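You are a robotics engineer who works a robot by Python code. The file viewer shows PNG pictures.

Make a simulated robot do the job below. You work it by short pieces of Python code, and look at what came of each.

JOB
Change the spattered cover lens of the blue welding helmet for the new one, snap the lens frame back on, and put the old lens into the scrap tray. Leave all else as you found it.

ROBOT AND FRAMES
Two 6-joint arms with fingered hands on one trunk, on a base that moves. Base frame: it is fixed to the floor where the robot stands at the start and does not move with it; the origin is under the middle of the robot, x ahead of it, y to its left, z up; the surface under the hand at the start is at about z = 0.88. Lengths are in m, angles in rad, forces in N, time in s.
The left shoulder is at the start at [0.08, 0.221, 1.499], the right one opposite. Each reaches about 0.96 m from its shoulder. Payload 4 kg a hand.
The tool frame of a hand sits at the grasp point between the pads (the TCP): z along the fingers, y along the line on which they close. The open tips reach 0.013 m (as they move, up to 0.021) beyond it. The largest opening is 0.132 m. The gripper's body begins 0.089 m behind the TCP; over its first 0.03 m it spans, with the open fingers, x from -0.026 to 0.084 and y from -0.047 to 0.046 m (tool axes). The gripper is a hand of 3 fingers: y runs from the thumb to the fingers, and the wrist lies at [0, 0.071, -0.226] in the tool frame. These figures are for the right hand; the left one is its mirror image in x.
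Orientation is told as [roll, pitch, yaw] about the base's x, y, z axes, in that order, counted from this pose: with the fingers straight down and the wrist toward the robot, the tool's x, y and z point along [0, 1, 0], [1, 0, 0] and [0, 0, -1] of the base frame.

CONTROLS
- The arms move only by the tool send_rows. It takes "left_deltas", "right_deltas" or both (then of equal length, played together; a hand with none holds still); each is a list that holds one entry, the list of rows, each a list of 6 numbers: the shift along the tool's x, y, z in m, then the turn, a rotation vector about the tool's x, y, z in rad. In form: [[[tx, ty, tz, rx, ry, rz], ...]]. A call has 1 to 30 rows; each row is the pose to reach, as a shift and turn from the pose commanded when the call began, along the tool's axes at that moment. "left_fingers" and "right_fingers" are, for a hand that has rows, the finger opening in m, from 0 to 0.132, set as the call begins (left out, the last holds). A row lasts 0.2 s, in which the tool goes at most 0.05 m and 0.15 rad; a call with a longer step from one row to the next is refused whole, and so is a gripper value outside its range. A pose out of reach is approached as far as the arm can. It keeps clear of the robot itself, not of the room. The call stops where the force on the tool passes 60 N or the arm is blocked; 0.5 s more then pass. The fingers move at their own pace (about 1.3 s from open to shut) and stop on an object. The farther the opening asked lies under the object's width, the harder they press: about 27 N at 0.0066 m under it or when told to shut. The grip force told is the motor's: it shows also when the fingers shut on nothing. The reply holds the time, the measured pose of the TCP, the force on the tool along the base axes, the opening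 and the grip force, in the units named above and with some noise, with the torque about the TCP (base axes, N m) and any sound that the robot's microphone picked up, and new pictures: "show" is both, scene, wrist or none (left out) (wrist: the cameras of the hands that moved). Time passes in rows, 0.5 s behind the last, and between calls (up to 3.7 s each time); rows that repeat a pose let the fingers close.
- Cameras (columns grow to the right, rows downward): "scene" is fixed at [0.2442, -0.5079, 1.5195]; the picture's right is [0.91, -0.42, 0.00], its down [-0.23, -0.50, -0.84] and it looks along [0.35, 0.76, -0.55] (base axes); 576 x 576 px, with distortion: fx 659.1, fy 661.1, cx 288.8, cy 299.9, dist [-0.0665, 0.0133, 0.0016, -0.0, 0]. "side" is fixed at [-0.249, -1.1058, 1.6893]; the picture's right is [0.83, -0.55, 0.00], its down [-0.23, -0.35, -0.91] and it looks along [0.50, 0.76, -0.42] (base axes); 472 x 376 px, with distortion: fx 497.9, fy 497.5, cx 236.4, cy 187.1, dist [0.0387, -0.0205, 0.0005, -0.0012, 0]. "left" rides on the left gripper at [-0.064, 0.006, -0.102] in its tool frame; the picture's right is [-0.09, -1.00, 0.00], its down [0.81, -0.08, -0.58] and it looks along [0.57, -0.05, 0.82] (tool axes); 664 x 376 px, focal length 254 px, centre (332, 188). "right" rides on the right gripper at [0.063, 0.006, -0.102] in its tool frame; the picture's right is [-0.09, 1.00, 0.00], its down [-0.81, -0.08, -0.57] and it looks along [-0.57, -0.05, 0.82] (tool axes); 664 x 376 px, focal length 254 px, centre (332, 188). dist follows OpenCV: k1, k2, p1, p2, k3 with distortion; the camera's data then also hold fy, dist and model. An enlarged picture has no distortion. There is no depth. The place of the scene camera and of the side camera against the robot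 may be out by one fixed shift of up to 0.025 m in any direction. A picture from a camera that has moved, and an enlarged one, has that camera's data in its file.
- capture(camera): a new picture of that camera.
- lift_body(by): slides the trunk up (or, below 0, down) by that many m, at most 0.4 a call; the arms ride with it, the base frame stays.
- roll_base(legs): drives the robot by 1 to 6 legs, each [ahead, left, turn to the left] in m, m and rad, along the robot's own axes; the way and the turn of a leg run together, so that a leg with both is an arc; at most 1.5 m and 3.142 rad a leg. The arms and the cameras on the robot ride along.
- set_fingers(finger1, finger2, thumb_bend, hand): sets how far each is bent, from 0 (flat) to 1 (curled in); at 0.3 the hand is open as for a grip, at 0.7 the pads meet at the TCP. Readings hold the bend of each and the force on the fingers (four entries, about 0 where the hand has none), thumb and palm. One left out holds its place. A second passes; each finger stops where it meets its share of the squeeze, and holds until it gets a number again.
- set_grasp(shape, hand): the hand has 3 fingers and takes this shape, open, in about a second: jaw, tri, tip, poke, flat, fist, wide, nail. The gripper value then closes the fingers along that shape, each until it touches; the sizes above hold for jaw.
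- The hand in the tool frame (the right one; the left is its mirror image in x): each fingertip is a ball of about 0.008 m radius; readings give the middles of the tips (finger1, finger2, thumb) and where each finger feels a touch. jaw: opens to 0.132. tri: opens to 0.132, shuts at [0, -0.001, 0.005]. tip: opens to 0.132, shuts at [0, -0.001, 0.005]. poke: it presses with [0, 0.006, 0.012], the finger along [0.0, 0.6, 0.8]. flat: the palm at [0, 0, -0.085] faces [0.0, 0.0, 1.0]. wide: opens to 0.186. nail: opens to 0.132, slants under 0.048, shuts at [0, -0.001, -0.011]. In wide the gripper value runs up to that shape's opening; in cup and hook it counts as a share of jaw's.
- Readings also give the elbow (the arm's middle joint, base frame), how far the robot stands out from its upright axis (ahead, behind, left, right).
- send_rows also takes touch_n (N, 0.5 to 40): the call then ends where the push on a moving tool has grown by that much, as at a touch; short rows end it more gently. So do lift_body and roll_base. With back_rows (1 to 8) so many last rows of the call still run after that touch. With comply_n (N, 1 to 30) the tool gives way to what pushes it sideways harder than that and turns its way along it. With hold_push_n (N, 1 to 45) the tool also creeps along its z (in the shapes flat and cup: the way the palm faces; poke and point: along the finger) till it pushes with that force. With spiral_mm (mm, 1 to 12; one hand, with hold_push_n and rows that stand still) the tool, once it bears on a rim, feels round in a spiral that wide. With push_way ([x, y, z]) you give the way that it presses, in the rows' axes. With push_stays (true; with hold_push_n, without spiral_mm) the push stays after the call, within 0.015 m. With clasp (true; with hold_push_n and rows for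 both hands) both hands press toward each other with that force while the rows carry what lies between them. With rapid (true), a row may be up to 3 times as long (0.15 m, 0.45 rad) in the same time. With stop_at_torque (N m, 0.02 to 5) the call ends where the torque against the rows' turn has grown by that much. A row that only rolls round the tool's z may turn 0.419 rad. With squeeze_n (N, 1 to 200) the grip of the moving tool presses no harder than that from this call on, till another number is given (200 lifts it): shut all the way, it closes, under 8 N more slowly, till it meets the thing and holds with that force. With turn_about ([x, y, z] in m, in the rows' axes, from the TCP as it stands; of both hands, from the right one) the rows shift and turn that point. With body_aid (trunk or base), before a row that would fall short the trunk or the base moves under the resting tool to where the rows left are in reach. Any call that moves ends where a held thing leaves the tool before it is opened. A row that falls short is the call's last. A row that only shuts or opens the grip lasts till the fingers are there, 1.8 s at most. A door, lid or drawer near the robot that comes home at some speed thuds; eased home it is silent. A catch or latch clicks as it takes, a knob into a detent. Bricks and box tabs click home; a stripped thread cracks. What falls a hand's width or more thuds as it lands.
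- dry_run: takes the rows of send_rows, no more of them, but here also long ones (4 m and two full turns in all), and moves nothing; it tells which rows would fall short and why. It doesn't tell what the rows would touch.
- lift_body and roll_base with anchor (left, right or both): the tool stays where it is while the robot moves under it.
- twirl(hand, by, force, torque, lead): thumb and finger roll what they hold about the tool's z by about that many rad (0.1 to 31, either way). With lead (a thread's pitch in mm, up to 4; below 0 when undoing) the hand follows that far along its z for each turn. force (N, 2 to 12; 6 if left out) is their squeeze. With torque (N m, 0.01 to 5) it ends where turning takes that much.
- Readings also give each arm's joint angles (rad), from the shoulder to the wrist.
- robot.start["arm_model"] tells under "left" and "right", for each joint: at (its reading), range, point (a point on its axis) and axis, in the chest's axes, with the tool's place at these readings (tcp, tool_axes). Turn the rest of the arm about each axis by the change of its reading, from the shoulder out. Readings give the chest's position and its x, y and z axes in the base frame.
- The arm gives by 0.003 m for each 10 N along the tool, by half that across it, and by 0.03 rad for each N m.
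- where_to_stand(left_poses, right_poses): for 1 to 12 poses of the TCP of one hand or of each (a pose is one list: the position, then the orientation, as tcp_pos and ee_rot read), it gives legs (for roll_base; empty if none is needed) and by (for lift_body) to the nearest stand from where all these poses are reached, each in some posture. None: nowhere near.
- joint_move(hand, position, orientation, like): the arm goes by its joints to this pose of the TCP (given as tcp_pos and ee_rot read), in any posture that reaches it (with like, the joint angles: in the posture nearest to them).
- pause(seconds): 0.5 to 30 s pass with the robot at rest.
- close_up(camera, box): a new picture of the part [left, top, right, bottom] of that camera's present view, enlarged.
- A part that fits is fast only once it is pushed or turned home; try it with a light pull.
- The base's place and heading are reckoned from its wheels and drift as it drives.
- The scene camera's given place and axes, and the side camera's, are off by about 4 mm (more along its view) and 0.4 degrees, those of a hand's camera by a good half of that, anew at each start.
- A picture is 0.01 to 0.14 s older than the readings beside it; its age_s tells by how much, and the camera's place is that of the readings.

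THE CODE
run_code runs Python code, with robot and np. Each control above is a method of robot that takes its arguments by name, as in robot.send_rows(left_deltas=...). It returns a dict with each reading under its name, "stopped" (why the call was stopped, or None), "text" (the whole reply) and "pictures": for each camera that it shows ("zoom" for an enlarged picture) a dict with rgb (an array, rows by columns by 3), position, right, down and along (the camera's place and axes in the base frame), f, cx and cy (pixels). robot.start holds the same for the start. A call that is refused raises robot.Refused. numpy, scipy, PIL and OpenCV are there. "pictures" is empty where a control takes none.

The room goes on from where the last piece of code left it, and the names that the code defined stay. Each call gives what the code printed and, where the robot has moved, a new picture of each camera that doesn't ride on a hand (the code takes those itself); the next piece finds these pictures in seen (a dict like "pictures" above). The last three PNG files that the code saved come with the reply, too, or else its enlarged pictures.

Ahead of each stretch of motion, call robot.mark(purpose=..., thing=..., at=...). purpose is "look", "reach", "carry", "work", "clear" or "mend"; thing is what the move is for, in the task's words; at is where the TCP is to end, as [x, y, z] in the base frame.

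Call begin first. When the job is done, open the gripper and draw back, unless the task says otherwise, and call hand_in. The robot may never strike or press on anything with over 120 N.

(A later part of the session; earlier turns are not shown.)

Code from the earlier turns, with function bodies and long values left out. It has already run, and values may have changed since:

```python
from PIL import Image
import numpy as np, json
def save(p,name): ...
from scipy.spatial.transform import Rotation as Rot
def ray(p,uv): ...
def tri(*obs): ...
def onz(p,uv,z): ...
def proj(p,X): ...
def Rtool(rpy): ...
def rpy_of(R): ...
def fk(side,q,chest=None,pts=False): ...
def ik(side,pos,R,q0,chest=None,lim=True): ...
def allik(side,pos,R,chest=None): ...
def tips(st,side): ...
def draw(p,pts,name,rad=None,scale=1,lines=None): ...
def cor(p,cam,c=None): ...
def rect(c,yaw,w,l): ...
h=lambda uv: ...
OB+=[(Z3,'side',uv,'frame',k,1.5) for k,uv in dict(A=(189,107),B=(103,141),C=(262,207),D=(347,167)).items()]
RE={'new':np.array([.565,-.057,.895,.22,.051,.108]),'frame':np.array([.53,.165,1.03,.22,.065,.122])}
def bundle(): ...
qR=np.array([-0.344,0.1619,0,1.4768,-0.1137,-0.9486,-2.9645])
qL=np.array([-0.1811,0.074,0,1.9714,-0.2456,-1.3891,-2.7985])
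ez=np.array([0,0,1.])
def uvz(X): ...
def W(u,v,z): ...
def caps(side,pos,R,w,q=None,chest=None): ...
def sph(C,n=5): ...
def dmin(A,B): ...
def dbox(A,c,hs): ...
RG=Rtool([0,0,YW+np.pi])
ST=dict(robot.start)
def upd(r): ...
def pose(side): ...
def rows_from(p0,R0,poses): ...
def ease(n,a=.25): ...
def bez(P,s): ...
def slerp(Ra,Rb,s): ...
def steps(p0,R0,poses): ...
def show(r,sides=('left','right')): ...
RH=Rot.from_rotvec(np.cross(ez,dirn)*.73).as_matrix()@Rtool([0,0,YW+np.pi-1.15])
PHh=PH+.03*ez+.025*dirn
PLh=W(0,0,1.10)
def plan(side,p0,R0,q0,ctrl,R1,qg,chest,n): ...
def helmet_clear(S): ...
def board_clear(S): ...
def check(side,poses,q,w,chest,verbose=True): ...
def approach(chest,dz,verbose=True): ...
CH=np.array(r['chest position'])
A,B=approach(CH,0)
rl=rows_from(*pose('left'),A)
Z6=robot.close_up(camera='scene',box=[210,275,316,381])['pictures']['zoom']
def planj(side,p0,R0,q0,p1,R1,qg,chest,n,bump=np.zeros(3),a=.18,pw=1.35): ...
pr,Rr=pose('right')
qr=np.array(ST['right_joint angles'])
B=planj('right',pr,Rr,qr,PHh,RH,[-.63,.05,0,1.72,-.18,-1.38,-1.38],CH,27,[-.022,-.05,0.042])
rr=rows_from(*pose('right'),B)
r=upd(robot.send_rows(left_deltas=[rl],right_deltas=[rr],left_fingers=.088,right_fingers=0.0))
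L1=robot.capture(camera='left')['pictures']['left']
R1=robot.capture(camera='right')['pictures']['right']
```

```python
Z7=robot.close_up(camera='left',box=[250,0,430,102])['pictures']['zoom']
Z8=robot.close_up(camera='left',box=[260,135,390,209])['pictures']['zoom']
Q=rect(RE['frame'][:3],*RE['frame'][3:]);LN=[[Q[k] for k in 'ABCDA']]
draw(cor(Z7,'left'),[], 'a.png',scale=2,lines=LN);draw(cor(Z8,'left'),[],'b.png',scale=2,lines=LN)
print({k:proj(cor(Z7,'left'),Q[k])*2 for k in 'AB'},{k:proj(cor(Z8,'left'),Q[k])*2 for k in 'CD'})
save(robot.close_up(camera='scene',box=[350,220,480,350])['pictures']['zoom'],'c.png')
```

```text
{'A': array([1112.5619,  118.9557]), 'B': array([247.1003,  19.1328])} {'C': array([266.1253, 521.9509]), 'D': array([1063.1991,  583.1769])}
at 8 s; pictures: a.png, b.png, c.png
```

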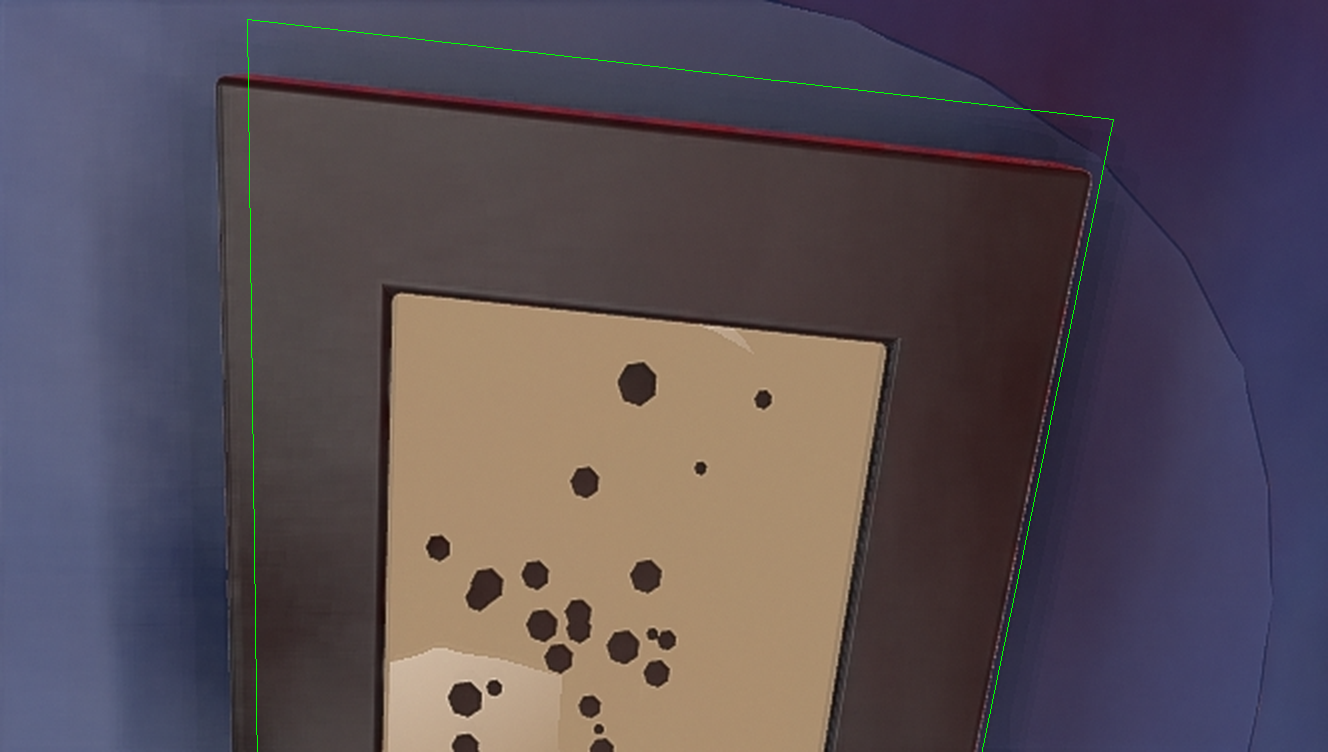

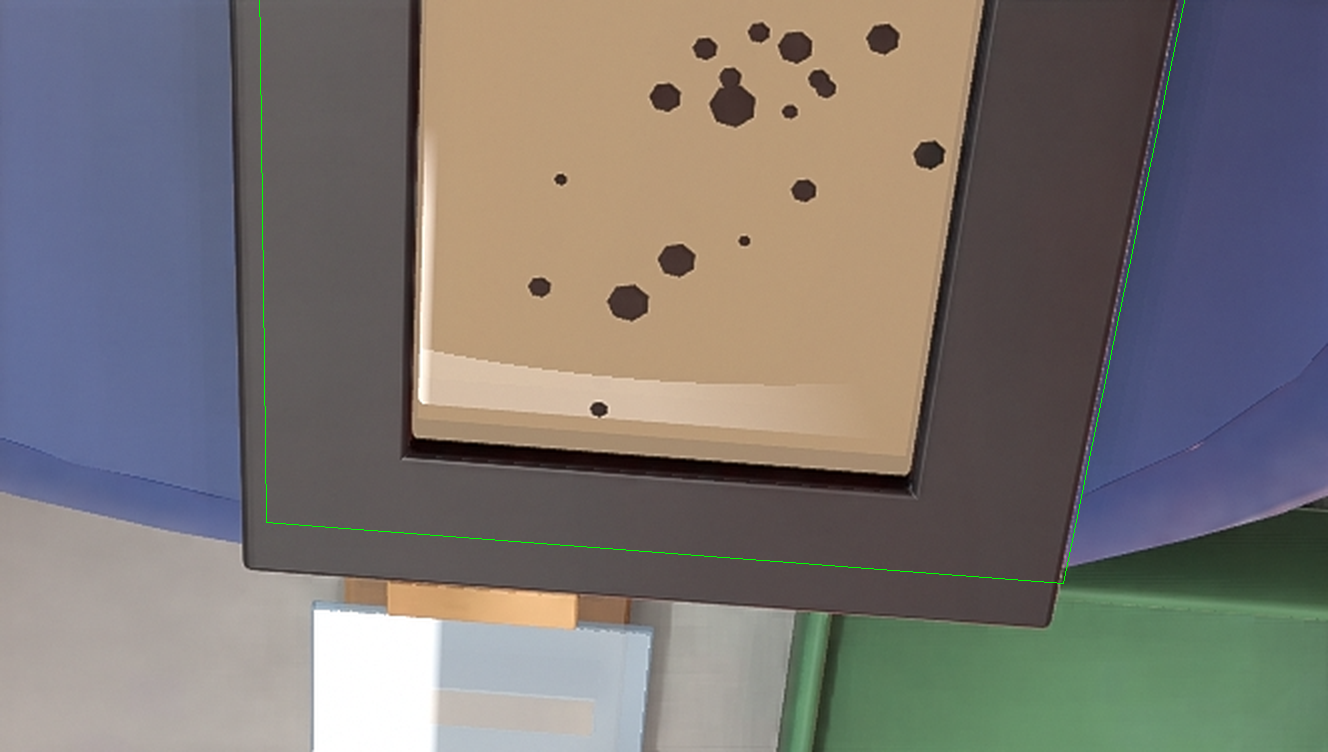

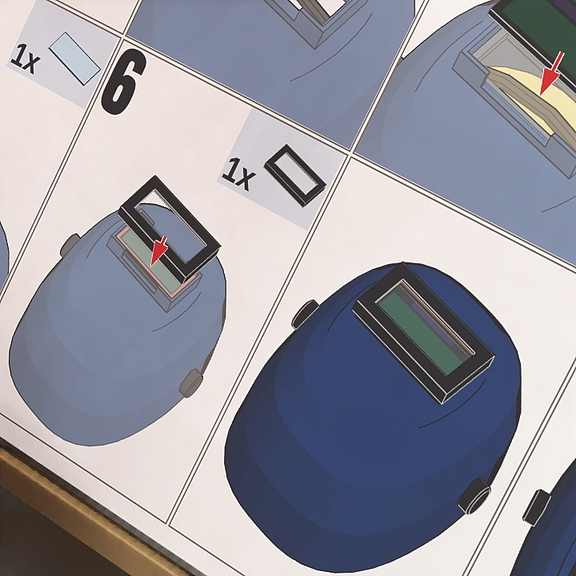

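```python
OB+=[(Z7,'left',h((217,75)),'frame','B',2),(Z7,'left',h((1093,170)),'frame','A',2),(Z8,'left',h((243,569)),'frame','C',2.5),(Z8,'left',h((1051,629)),'frame','D',2.5)]
OB+=[(Z6,'scene',uv,'frame',k,1.5) for k,uv in dict(A=(240,80),B=(26,165),C=(314,399),D=(537,297)).items()]
OB+=[(Z8,'left',h((313,602)),'new','B',2.5),(Z8,'left',h((654,627)),'new','A',2.5)]
s=bundle();print(s.fun[27:].round(1))
z6,z7,z8=cor(Z6,'scene'),cor(Z7,'left'),cor(Z8,'left')
for a,(zz,b) in [((175,163),(z7,(637,384))),((208,150),(z7,(763,399))),((180,181),(z7,(585,481))),((350,314),(z8,(628,302))),((325,322),(z8,(539,287))),((384,255),(z8,(929,155)))]:
    X,e=tri((z6,a),(zz,h(b)));print(uvz(X),e[0])
print('frame',uvz(RE['frame'][:3]))
```

```text
cost 11.35063976048265 shift [ 0.0161 -0.0046  0.015 ]
scene [ 0.0168 -0.0033  0.0149  0.003  -0.0013 -0.0088]
side [ 0.0159 -0.0062  0.0157 -0.0031 -0.0012  0.0017]
left [-0.001  -0.0006  0.0006 -0.0007 -0.0003 -0.0001]
right [-0.0011 -0.     -0.0008 -0.0001 -0.0011  0.0006]
new [ 0.5645 -0.056   0.8951  0.2272  0.0509  0.1078] +- [0.0007 0.0009 0.0009 0.0035 0.0004 0.0005]
frame [0.5342 0.1656 1.0319 0.2299 0.0665 0.1235] +- [0.0007 0.001  0.0008 0.0026 0.0003 0.0005]
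[ 0.1  0.3 -0.2  0.3 -0.5 -0.1  0.3 -0.3  0.6 -0.6  0.1 -0.5 -1.1  1.
 -0.1  0.1  0.3  0.2  0.4 -0.1 -0.2  0.   0.1 -0.5 -1.4 -0.5 -0.3  0.9
  0.7  0.1 -0.1  0.6  0.1  0.3 -0.1 -0.6 -0.4  0.   0.1  0.2 -0.6  0.7
 -0.2  0.9  0.1 -1.   0.5 -0.6  0.4 -0.1 -0.2 -0.7  0.5  0.5  0.1 -0.2
 -0.2  0.1  0.2 -0.1 -0.3 -0.2 -0.  -0.   0.2 -0.5  0.3 -0.  -0.1  0.2
  0.   0.2  0.2  0.3]
[-0.0026  0.0407  1.0284] 5.0386964844192804e-05
[0.0078 0.0407 1.0283] 0.00019566631973759132
[-0.0062  0.033   1.0284] 7.846118989234925e-05
[-0.006  -0.039   1.0283] 1.7724231518287856e-05
[-0.0129 -0.0382  1.0285] 6.711276141679433e-06
[ 0.0155 -0.0242  1.0283] 6.178045819452454e-05
frame [-0.0025 -0.003   1.0319]
at 8 s; pictures: none, as the robot has not moved
```

```python
FC=RE['frame'][:3].copy();YW=0.229
eu=np.array([np.cos(YW),np.sin(YW),0]);ev=np.array([-np.sin(YW),np.cos(YW),0]);RG=Rtool([0,0,YW+np.pi])
def intool(pic,side,uv,x):
    p,R=pose(side);o,d=ray(pic,uv);o=R.T@(o-p);d=R.T@d;return o+d*(x-o[0])/d[0]
print('R thumb k1',intool(R1,'right',(222,218),.012),'k2',intool(R1,'right',(308,190),.0),'f k1',intool(R1,'right',(453,176),.023),'k2',intool(R1,'right',(381,140),.022))
print('L f k1',intool(L1,'left',(108,198),-.023),'k2',intool(L1,'left',(176,141),-.022),'th k1',intool(L1,'left',(535,255),-.012))
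```

```text
R thumb k1 [ 0.012  -0.0334 -0.0413] k2 [ 0.     -0.01   -0.0124] f k1 [ 0.023   0.0353 -0.0436] k2 [ 0.022   0.0204 -0.0155]
L f k1 [-0.023   0.0547 -0.0556] k2 [-0.022   0.0559 -0.0225] th k1 [-0.012  -0.0562 -0.0543]
at 8 s; pictures: none, as the robot has not moved
```

```python
def caps(side,pos,R,w,q=None,chest=None):
    sx=1 if side=='right' else -1
    a=w/2+.008 if w>.002 else .001; t=w/.132
    k1=np.array([.035+.03*t,-.043-.012*min(1,t*1.5)]);k2=np.array([.02+.054*t,-.0155-.007*min(1,t*1.5)]);zt=.005 if w>.002 else .002
    C=[]
    for x,s in((.012,1),(-.012,1),(0,-1)):
        P=[(x,s*.028,-.09),(x,s*k1[0],k1[1]),(x,s*k2[0],k2[1]),(x,s*a,zt)]
        C+=[(P[0],P[1],.012),(P[1],P[2],.011),(P[2],P[3],.0085)]
    C+=[((0,0,-.115),(0,.01,-.12),.047),((sx*.068,.006,-.104),(sx*.05,.006,-.12),.02),((-sx*.058,0,-.108),(-sx*.058,0,-.14),.02),((0,.01,-.135),(0,.071,-.226),.042)]
    C=[(pos+R@np.array(a_),pos+R@np.array(b_),r) for a_,b_,r in C]
    if q is not None:
        _,_,P=fk(side,q,chest,True)
        wr=pos+R@np.array([0,.071,-.226]);fa=wr-P[3];fl=R@np.array([0,-.639,.769])
        ax=np.cross(fa,fl);ax/=np.linalg.norm(ax)
        C+=[(wr-ax*.03,wr+ax*.03,.05),(P[3],wr,.055),(P[1],P[3],.065)]
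    return C
ZF=1.011
T=np.array([RH@np.array(t) for t in ST['right_fingertips']]);print(T@np.c_[eu,ev,ez])
i=T[:,2].argmin()
qr=np.array(ST['right_joint angles']);ql=np.array(ST['left_joint angles'])
PG=W(0,0,1.0295)
for (u,v) in [(-.086,-.040),(-.084,-.044),(-.088,-.038)]:
    p=W(u,v,ZF+.008)-T[i];q,e=ik('right',p,RH,qr,CH);C=caps('right',p,RH,0,q,CH)
    for z,w in((1.0295,.088),(1.0295,.066),(1.06,.088),(1.075,.066)):
        pl=W(0,0,z);SL=sph(caps('left',pl,RG,w,ik('left',pl,RG,ql,CH)[0],CH))
        print(u,v,z,w,np.round([dmin(sph(C[:9]),SL),dmin(sph(C[9:13]),SL),dmin(sph(C[13:]),SL),dbox(sph(C),W(0,0,1.06),np.array([.033,.062,.042]))],3))
```

```text
[[-0.0109  0.0005 -0.0071]
 [ 0.0101  0.0064  0.0049]
 [-0.0005  0.0005 -0.0002]]
-0.086 -0.04 1.0295 0.088 [0.008 0.021 0.017 0.023]
-0.086 -0.04 1.0295 0.066 [0.014 0.021 0.017 0.023]
-0.086 -0.04 1.06 0.088 [0.013 0.03  0.027 0.023]
-0.086 -0.04 1.075 0.066 [0.026 0.039 0.035 0.023]
-0.084 -0.044 1.0295 0.088 [0.009 0.022 0.018 0.021]
-0.084 -0.044 1.0295 0.066 [0.016 0.022 0.018 0.021]
-0.084 -0.044 1.06 0.088 [0.015 0.031 0.028 0.021]
-0.084 -0.044 1.075 0.066 [0.026 0.04  0.035 0.021]
-0.088 -0.038 1.0295 0.088 [0.008 0.022 0.018 0.025]
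-0.088 -0.038 1.0295 0.066 [0.015 0.022 0.018 0.025]
-0.088 -0.038 1.06 0.088 [0.014 0.031 0.028 0.025]
-0.088 -0.038 1.075 0.066 [0.027 0.039 0.035 0.025]
at 8 s; pictures: none, as the robot has not moved
```

```python
def line(side,p1,R1,n,ctrl=(),a=.3):
    p0,R0_=pose(side)
    return rows_from(p0,R0_,[(bez([p0]+list(ctrl)+[p1],s),slerp(R0_,R1,s)) for s in ease(n,a)])
PH=W(-.084,-.044,ZF+.008)-T[i]
robot.mark(purpose='reach',thing='lens frame and helmet',at=list(map(float,PG)))
rl=line('left',PG,RG,7,[W(0,0,1.08)]);rr=line('right',PH+.004*ez,RH,7,[PH+.02*ez])
r=upd(robot.send_rows(left_deltas=[rl],right_deltas=[rr]));show(r)
if not r['stopped']:
    robot.mark(purpose='work',thing='hold the helmet down',at=list(map(float,PH)))
    _,Rr=pose('right')
    r=upd(robot.send_rows(right_deltas=[[[0]*6]*5],hold_push_n=14,push_way=list(map(float,Rr.T@-ez)),push_stays=True));show(r)
L2=robot.capture(camera='left')['pictures']['left'];save(L2,'a.png')
save(robot.close_up(camera='side',box=[170,140,270,220])['pictures']['zoom'],'b.png')
```

```text
t 10.2 stopped None
left uvz [-0.0012  0.0004  1.0301] rot [0.002, 0.0, -2.914] F [-0.1, 0.2, 0.0] M [0.0, 0.04, 0.0] w 0.0881 grip 0.0 q [-0.182, 0.03, 0.0, 1.819, -0.278, -1.203, -2.717]
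right uvz [-0.0726 -0.043   1.0308] rot [-0.548, -0.51, 2.366] F [0.4, -0.1, -0.1] M [-0.02, 0.0, 0.01] w 0.0 grip 27.2 q [-0.586, 0.047, 0.0, 1.73, -0.161, -1.314, -1.457]
   left joints allow a turn about the tool's z of: [0.175, -1.396]
   right joints allow a turn about the tool's z of: [4.887, -1.222]
   chest position: [0.002, -0.0007, 1.5725]
t 11.5 stopped None
left uvz [-0.0005  0.0006  1.0299] rot [0.002, 0.0, -2.914] F [-0.6, -0.2, -1.0] M [-0.03, -0.01, 0.03] w 0.0881 grip 0.1 q [-0.182, 0.031, 0.0, 1.815, -0.278, -1.201, -2.716]
right uvz [-0.0725 -0.0457  1.026 ] rot [-0.554, -0.515, 2.368] F [-1.3, -1.1, 15.1] M [0.04, 0.23, 0.01] w 0.0 grip 27.1 q [-0.581, 0.051, 0.0, 1.71, -0.154, -1.297, -1.459]
   right joints allow a turn about the tool's z of: [4.887, -1.222]
   chest position: [0.0005, 0.0003, 1.5737]
at 12 s; pictures: scene, side, a.png, b.png
```

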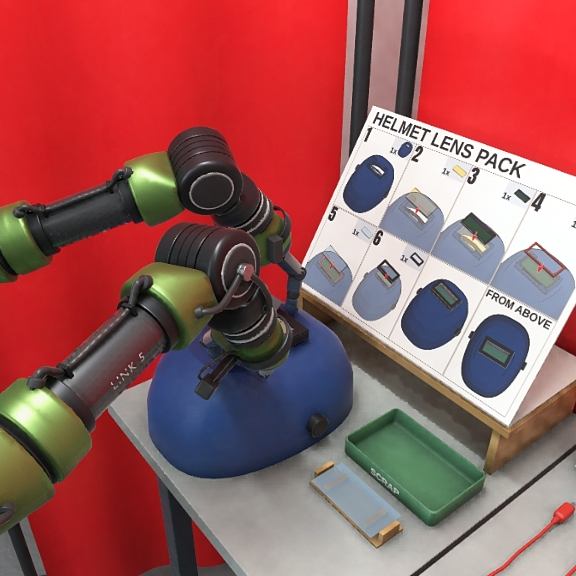

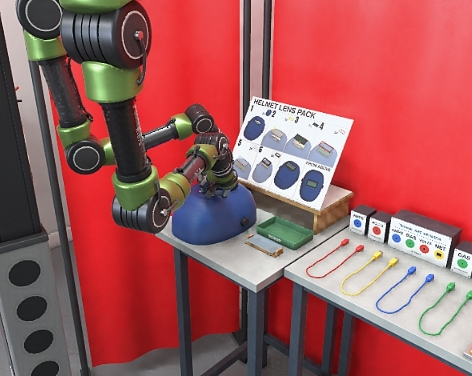

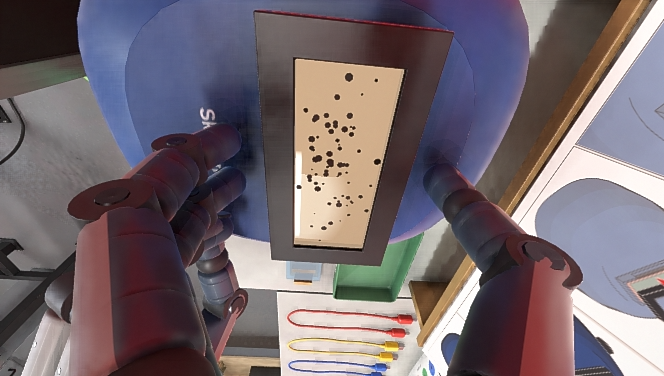

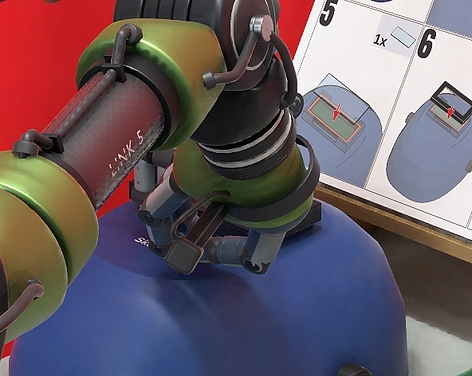

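```python
robot.mark(purpose='work',thing='grip the lens frame',at=list(map(float,PG)))
r=upd(robot.send_rows(left_deltas=[[[0]*6]],left_fingers=0.05));show(r)
print(r['left_fingertips'],r['left_finger forces'],r['left_bend'])
SEAT=dict(r)
L3=robot.capture(camera='left')['pictures']['left'];save(L3,'a.png')
L3a=robot.close_up(camera='left',box=[230,0,480,142])['pictures']['zoom'];save(L3a,'b.png')
L3b=robot.close_up(camera='left',box=[215,140,465,282])['pictures']['zoom'];save(L3b,'c.png')
```

```text
t 12.7 stopped None
left uvz [-0.0001  0.0017  1.029 ] rot [0.002, 0.0, -2.914] F [3.5, 0.5, 0.0] M [-0.02, 0.08, 0.03] w 0.0608 grip 27.2 q [-0.182, 0.031, 0.0, 1.815, -0.276, -1.203, -2.717]
right uvz [-0.0725 -0.0456  1.0261] rot [-0.552, -0.512, 2.368] F [-1.2, -1.4, 13.0] M [-0.04, 0.17, 0.02] w 0.0 grip 27.2 q [-0.583, 0.047, 0.0, 1.716, -0.155, -1.299, -1.457]
   left joints allow a turn about the tool's z of: [0.175, -1.396]
   chest position: [0.0026, -0.0001, 1.5734]
[[-0.012, 0.039, 0.0055], [0.0122, 0.0392, 0.0039], [0.0003, -0.039, 0.0025]] [11.8, 11.9, 0.0, 0.0, 27.0, 0.0] [0.51, 0.52, 0.51]
at 13 s; pictures: scene, side, a.png, b.png, c.png
```

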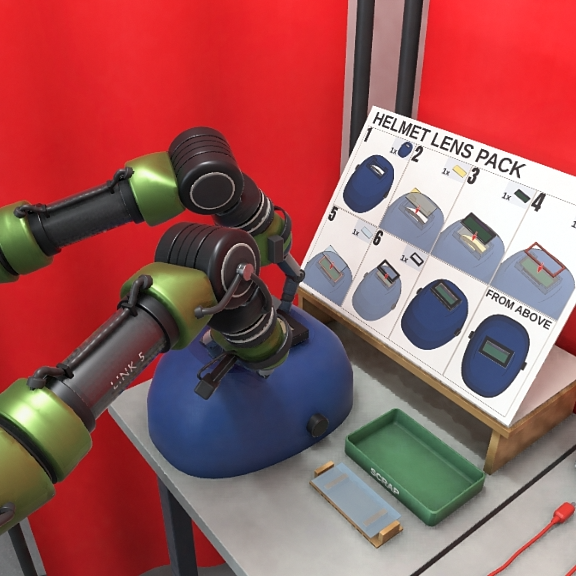

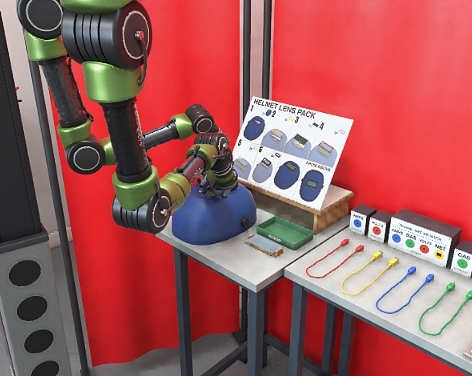

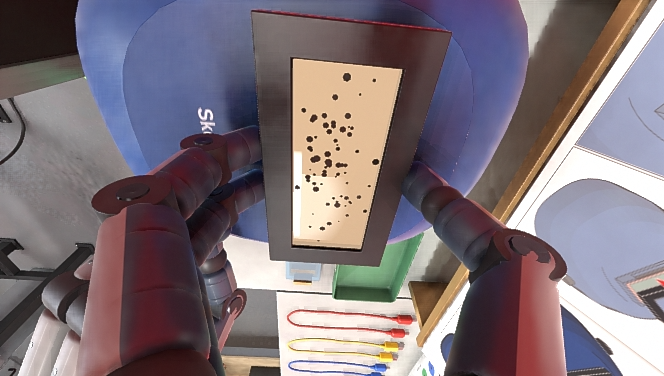

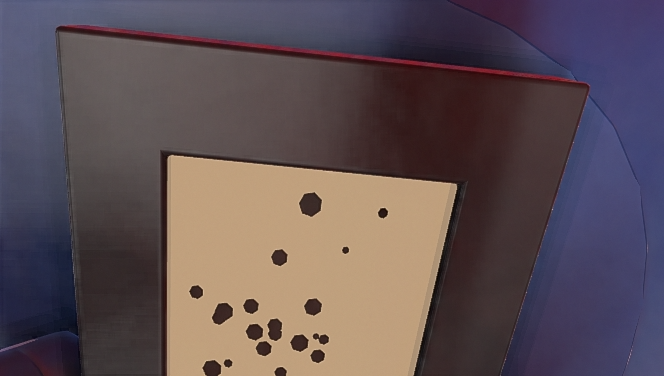

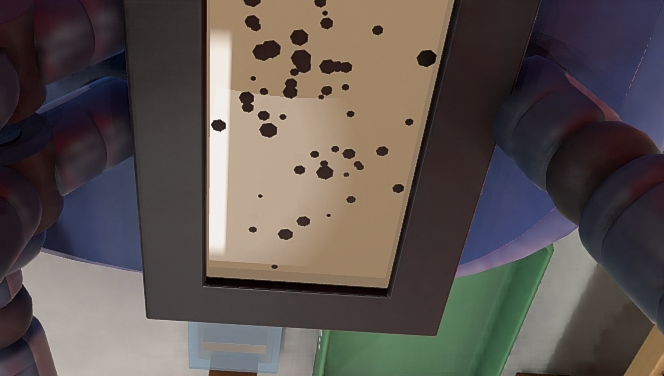

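```python
robot.mark(purpose='work',thing='pull the lens frame off',at=list(map(float,PG+.02*ez)))
rows=[[0,0,-z,0,0,0] for z in (.0015,.003,.0045,.006,.0075,.009,.011,.013,.016,.02)]
r=upd(robot.send_rows(left_deltas=[rows],touch_n=28));show(r)
print(r['left_fingertips'],r['left_finger forces'],r['left_bend'])
L4=robot.capture(camera='left')['pictures']['left'];save(L4,'a.png')
save(robot.close_up(camera='side',box=[170,140,270,220])['pictures']['zoom'],'b.png')
save(robot.close_up(camera='scene',box=[230,260,340,370])['pictures']['zoom'],'c.png')
```

```text
t 15.9 stopped None
left uvz [-0.0003 -0.0002  1.0503] rot [-0.007, 0.002, -2.913] F [0.3, 0.0, -0.2] M [0.01, 0.0, 0.0] w 0.0608 grip 26.8 q [-0.187, 0.044, 0.0, 1.859, -0.281, -1.258, -2.73]
right uvz [-0.0725 -0.0455  1.026 ] rot [-0.552, -0.512, 2.368] F [-1.3, -0.3, 14.7] M [0.02, 0.21, -0.01] w 0.0 grip 26.6 q [-0.581, 0.049, 0.0, 1.712, -0.154, -1.297, -1.457]
   left joints allow a turn about the tool's z of: [0.175, -1.396]
   chest position: [0.0008, -0.0, 1.5736]
   heard: pop
[[-0.012, 0.039, 0.0055], [0.0122, 0.0392, 0.0039], [0.0003, -0.039, 0.0025]] [14.3, 14.3, 0.0, 0.0, 28.5, 0.1] [0.51, 0.51, 0.51]
at 16 s; pictures: scene, side, a.png, b.png, c.png
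```

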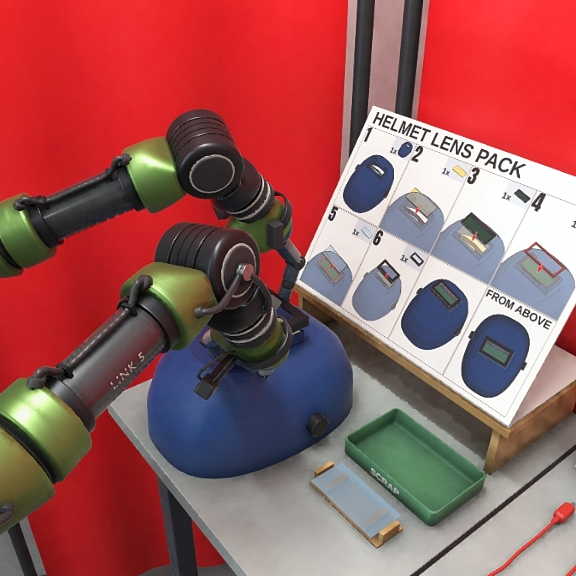

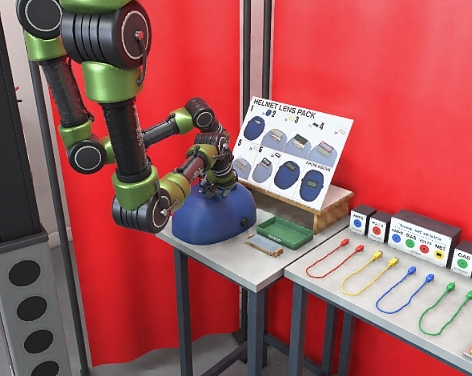

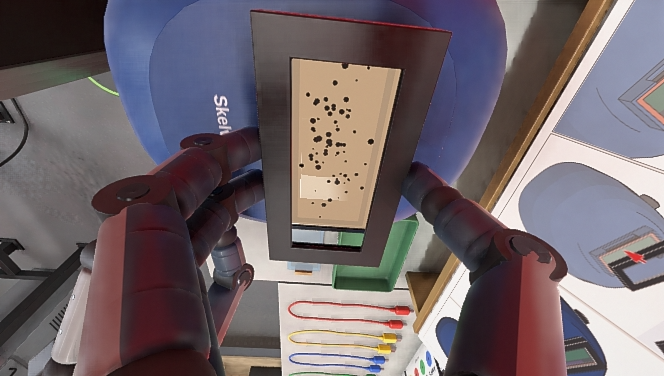

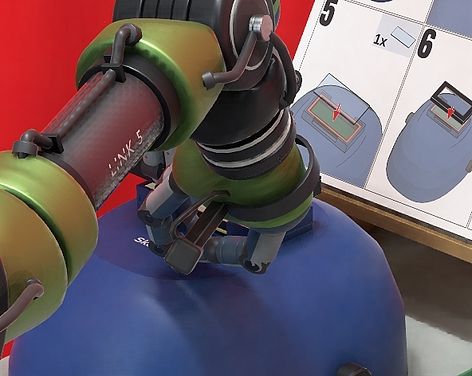

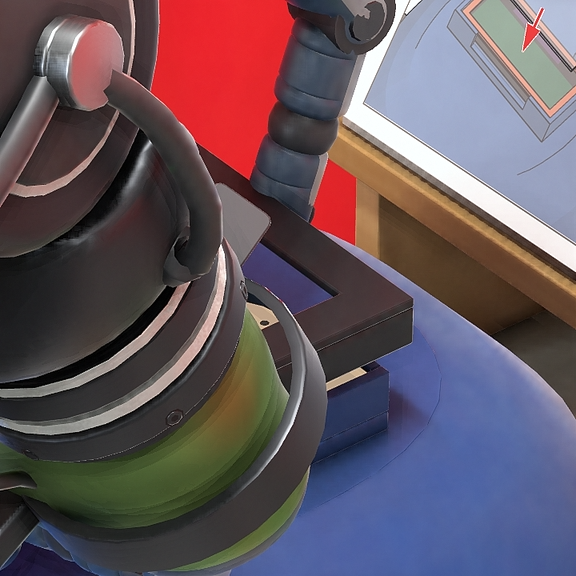

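```python
OFF=dict(r)
pl,Rl=pose('left');pr,Rr=pose('right');ql=np.array(ST['left_joint angles']);qr=np.array(ST['right_joint angles'])
sh=np.array([.076,.22,0]);DP=.43
def swing(p,R,a,dz):
    Q_=Rot.from_rotvec([0,0,a]).as_matrix();return sh+Q_@(p-sh)+dz*ez,Q_@R
n=9
A=[swing(pl,Rl,DP*max(0,(s-.04)/.96),.04*(1-(1-s)**3)) for s in ease(n,.3)]
PR1=pr+.04*ez-.012*ev
B=[(pr+(PR1-pr)*s,Rr) for s in ease(n,.3)]
print(steps(pl,Rl,A))
SA=check('left',A,ql,.062,CH);SB=check('right',B,qr,0,CH)
print(np.round([dmin(a,b) for a,b in zip(SA,SB)],3),A[-1][0])
PRh=W(0,0,1.07)
B2=[(bez([PR1,PR1+.02*ez+.01*ev,PRh+.015*ez-.02*ev,PRh],s),slerp(Rr,RG,s)) for s in ease(13,.25)]
print(steps(PR1,Rr,B2))
SB2=check('right',B2,qr,lambda i:min(.074,.02*(i+1)),CH)
print(np.round([dmin(SA[-1],b) for b in SB2],3))
print(dmin(SA[-1],check('right',[(W(0,0,1.03),RG)],qR,.06,CH)[0]))
```

```text
(np.float64(0.03363209432398864), 0.07072368421052641)
left 2 e0.0000 [-0.08  0.06  0.    1.91 -0.28 -1.32 -2.75] helm 0.052 frame 0.031 board 0.120 ymax 0.293
left 5 e0.0000 [ 0.13  0.08  0.    1.94 -0.27 -1.37 -2.77] helm 0.067 frame 0.069 board 0.118 ymax 0.383
left 8 e0.0000 [ 0.25  0.08  0.    1.94 -0.27 -1.37 -2.77] helm 0.090 frame 0.111 board 0.143 ymax 0.431
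right 2 e0.0000 [-0.57  0.05  0.    1.74 -0.15 -1.33 -1.47] helm 0.013 frame 0.023 board 0.209 ymax 0.120
right 5 e0.0000 [-0.56  0.05  0.    1.79 -0.14 -1.38 -1.49] helm 0.031 frame 0.033 board 0.218 ymax 0.114
right 8 e0.0000 [-0.55  0.06  0.    1.82 -0.14 -1.41 -1.51] helm 0.042 frame 0.041 board 0.222 ymax 0.111
[0.022 0.037 0.065 0.093 0.119 0.142 0.161 0.173 0.176] [0.515  0.3613 1.0903]
(np.float64(0.012864027312721073), 0.13739915765082525)
right 2 e0.0000 [-0.58  0.11  0.    1.81 -0.18 -1.43 -1.67] helm 0.037 frame 0.022 board 0.200 ymax 0.139
right 5 e0.0000 [-0.64  0.25  0.    1.68 -0.25 -1.4  -2.02] helm 0.049 frame 0.028 board 0.170 ymax 0.157
right 8 e0.0000 [-0.7   0.38  0.    1.49 -0.31 -1.3  -2.34] helm 0.053 frame 0.032 board 0.138 ymax 0.206
right 11 e0.0000 [-0.76  0.44  0.    1.38 -0.36 -1.22 -2.57] helm 0.048 frame 0.029 board 0.125 ymax 0.240
[0.175 0.17  0.162 0.149 0.133 0.114 0.094 0.075 0.057 0.041 0.03  0.024
 0.023]
0.03740830594816491
at 16 s; pictures: none, as the robot has not moved
```

```python
DP=.46
A=[swing(pl,Rl,DP*max(0,(s-.04)/.96),.055*(1-(1-s)**3)) for s in ease(n,.3)]
SA=check('left',A,ql,.062,CH,False);print(np.round([dmin(SA[-1],b) for b in SB2],3))
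robot.mark(purpose='carry',thing='lens frame, held aside',at=list(map(float,A[-1][0])))
r=upd(robot.send_rows(left_deltas=[rows_from(pl,Rl,A)],right_deltas=[rows_from(pr,Rr,B)]));show(r)
if not r['stopped']:
    robot.mark(purpose='reach',thing='old cover lens',at=list(map(float,PRh)))
    p0,R0_=pose('right')
    rr=rows_from(p0,R0_,[(bez([p0,p0+.02*ez+.01*ev,PRh+.015*ez-.02*ev,PRh],s),slerp(R0_,RG,s)) for s in ease(13,.25)])
    r=upd(robot.send_rows(right_deltas=[rr],right_fingers=.074));show(r);print(r['right_fingertips'])
R2=robot.capture(camera='right')['pictures']['right'];save(R2,'a.png')
Z9=robot.close_up(camera='scene',box=[213,280,313,380])['pictures']['zoom'];draw(Z9,[],'b.png',scale=2)
Z10=robot.close_up(camera='side',box=[180,155,259,218])['pictures']['zoom'];draw(Z10,[],'c.png',scale=3)
```

```text
[0.183 0.178 0.17  0.158 0.144 0.127 0.107 0.088 0.07  0.054 0.044 0.039
 0.037]
t 19.0 stopped None
left uvz [0.023  0.2104 1.1043] rot [-0.008, -0.001, -2.453] F [-0.1, -0.2, -0.1] M [0.01, -0.01, -0.04] w 0.0608 grip 27.5 q [0.279, 0.084, 0.0, 1.977, -0.267, -1.414, -2.782]
right uvz [-0.072  -0.0537  1.059 ] rot [-0.549, -0.509, 2.367] F [-0.5, 0.4, 0.0] M [0.0, -0.02, 0.03] w 0.0 grip 26.7 q [-0.56, 0.047, 0.0, 1.815, -0.147, -1.396, -1.497]
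   left joints allow a turn about the tool's z of: [0.175, -1.222]
   right joints allow a turn about the tool's z of: [1.047, -1.222]
   chest position: [0.0037, 0.0014, 1.5733]
t 22.1 stopped None
left uvz [0.0229 0.2108 1.1041] rot [-0.008, -0.001, -2.453] F [0.0, 0.5, 0.4] M [-0.03, -0.01, 0.0] w 0.0608 grip 26.9 q [0.279, 0.084, 0.0, 1.979, -0.269, -1.414, -2.78]
right uvz [-0.0002 -0.0013  1.0696] rot [0.001, 0.002, -2.92] F [0.3, 0.6, 0.9] M [0.02, 0.01, -0.01] w 0.0737 grip 0.0 q [-0.766, 0.426, 0.0, 1.401, -0.361, -1.222, -2.581]
   right joints allow a turn about the tool's z of: [1.745, -0.349]
   chest position: [0.0031, 0.0022, 1.5719]
[[0.0114, 0.0448, 0.0062], [-0.0121, 0.0436, 0.0061], [0.0006, -0.0457, 0.0042]]
at 22 s; pictures: scene, side, a.png, b.png, c.png
```

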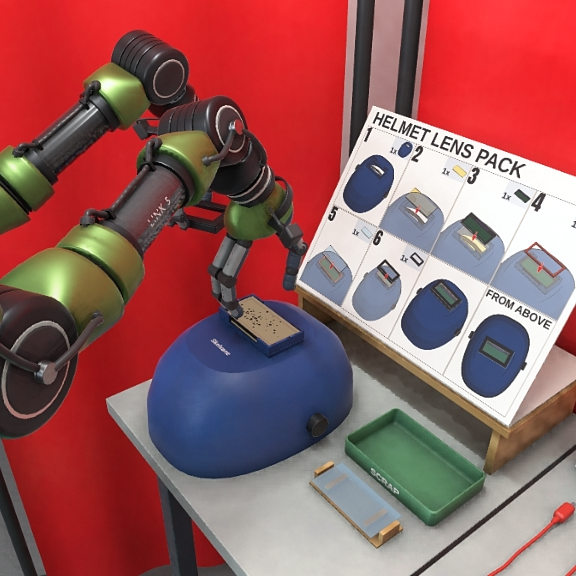

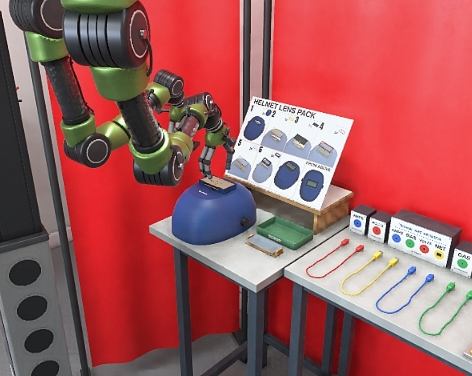

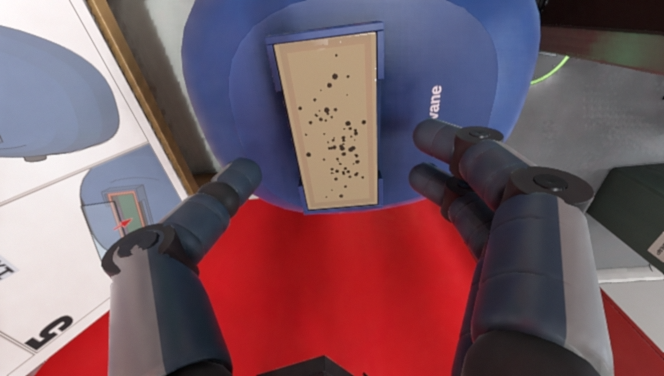

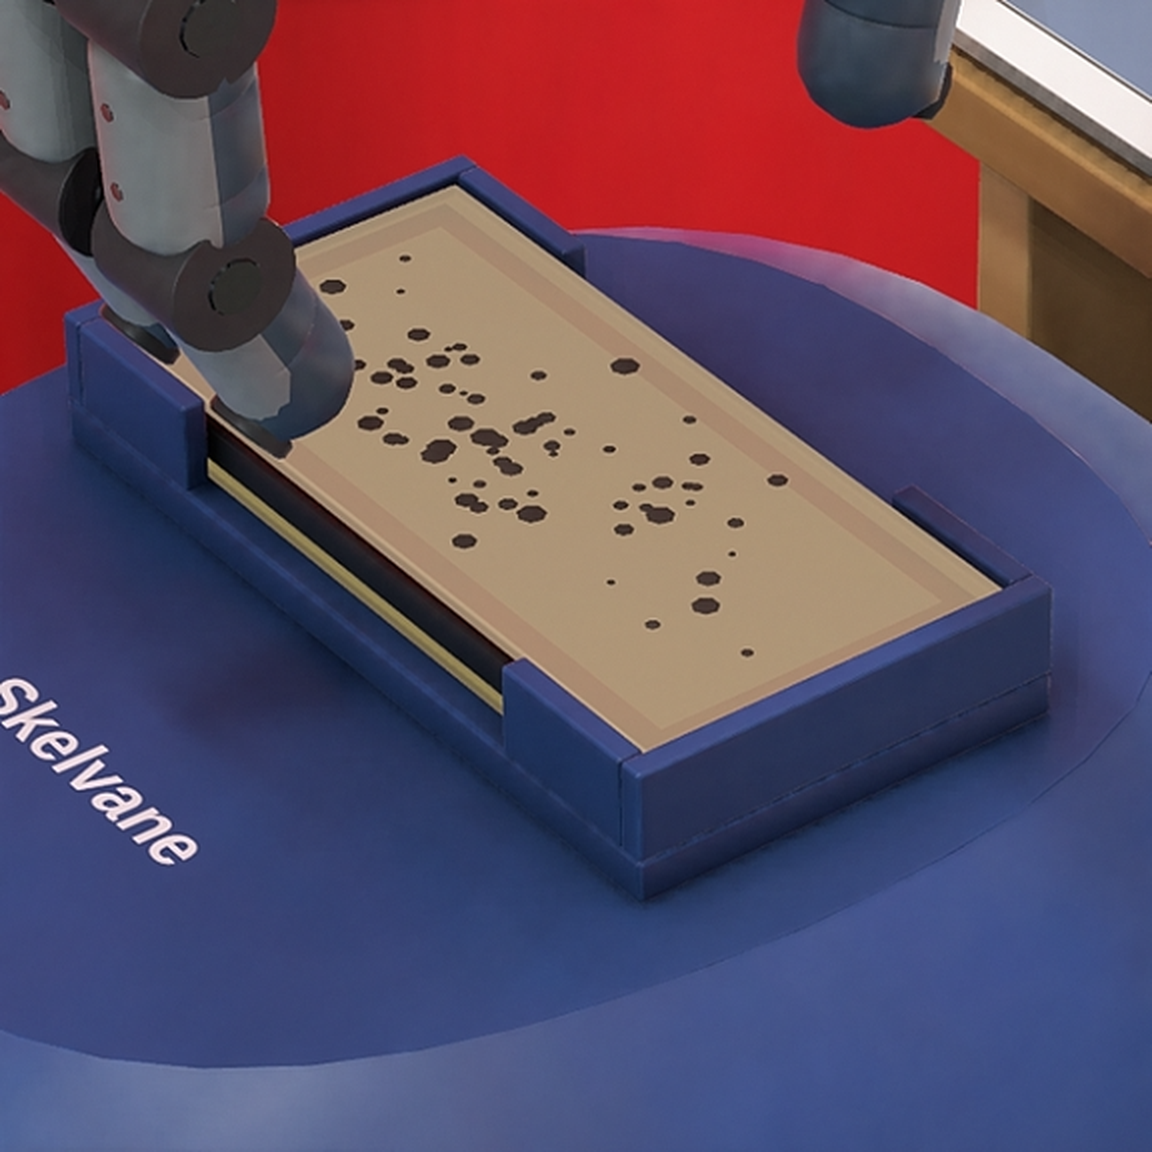

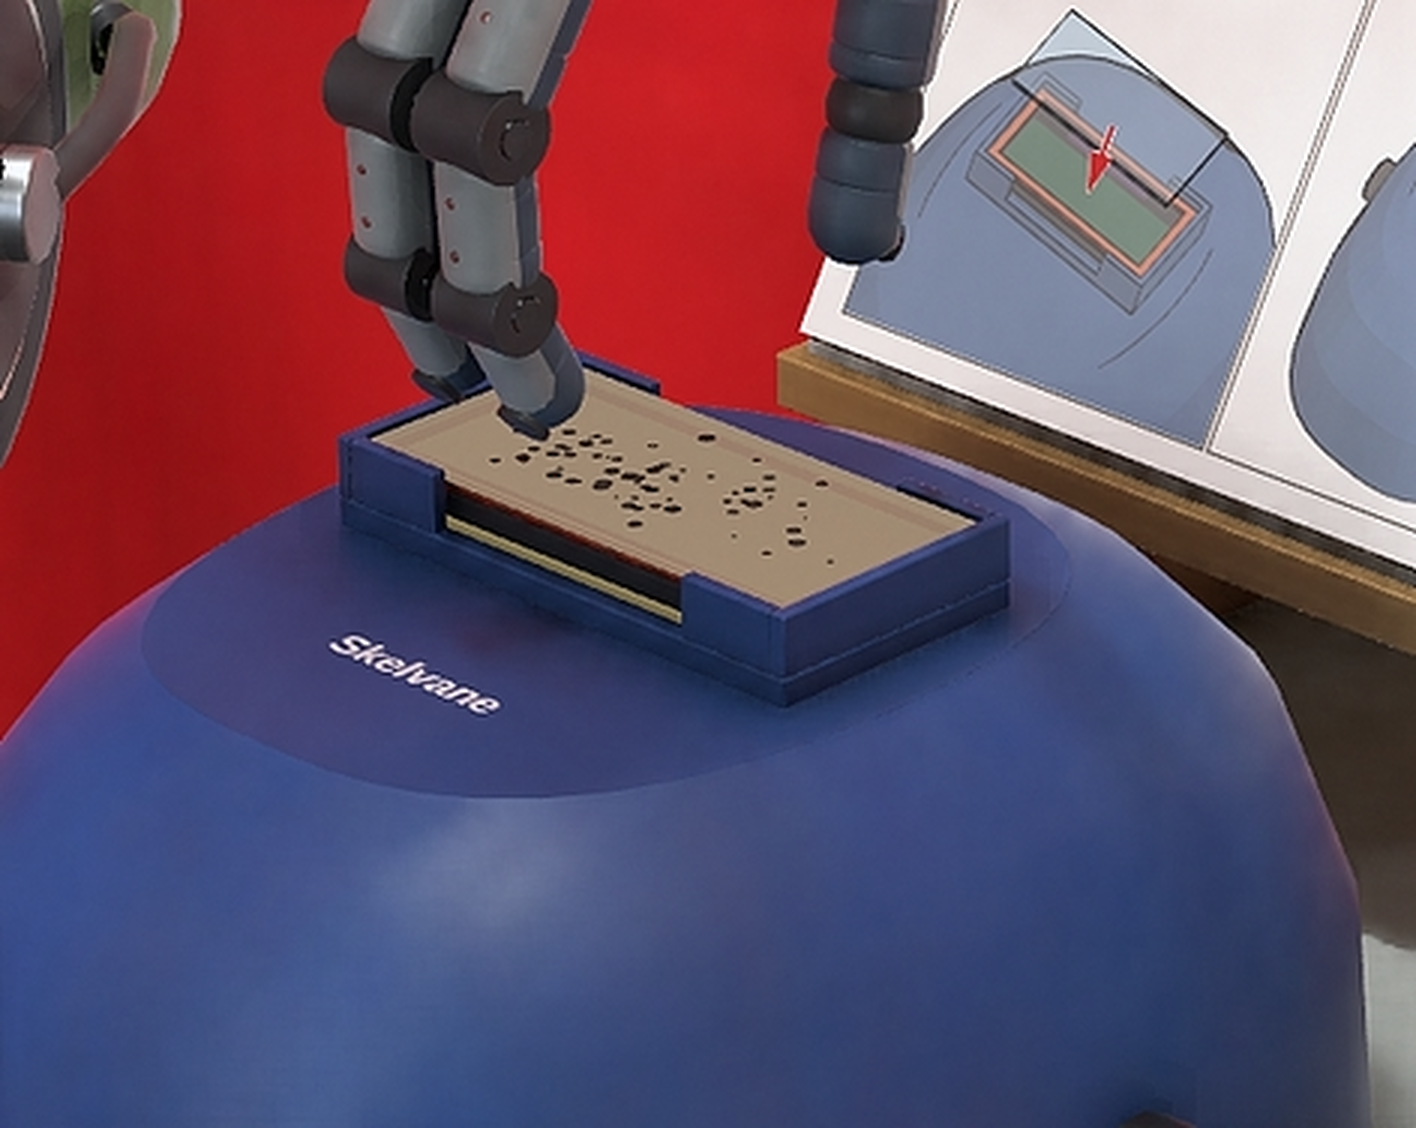

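```python
HOV=dict(r)
Z11=robot.close_up(camera='right',box=[255,12,405,97])['pictures']['zoom'];draw(Z11,[],'a.png',scale=2)
Z12=robot.close_up(camera='right',box=[285,160,397,223])['pictures']['zoom'];draw(Z12,[],'b.png',scale=2)
im=Image.fromarray(Z9['rgb']).crop((80,180,300,400)).resize((1100,1100),Image.LANCZOS);im=Image.fromarray((255*(np.asarray(im)/255.)**.6).astype(np.uint8));im.save('c.png')
```

```text
at 22 s; pictures: a.png, b.png, c.png
```

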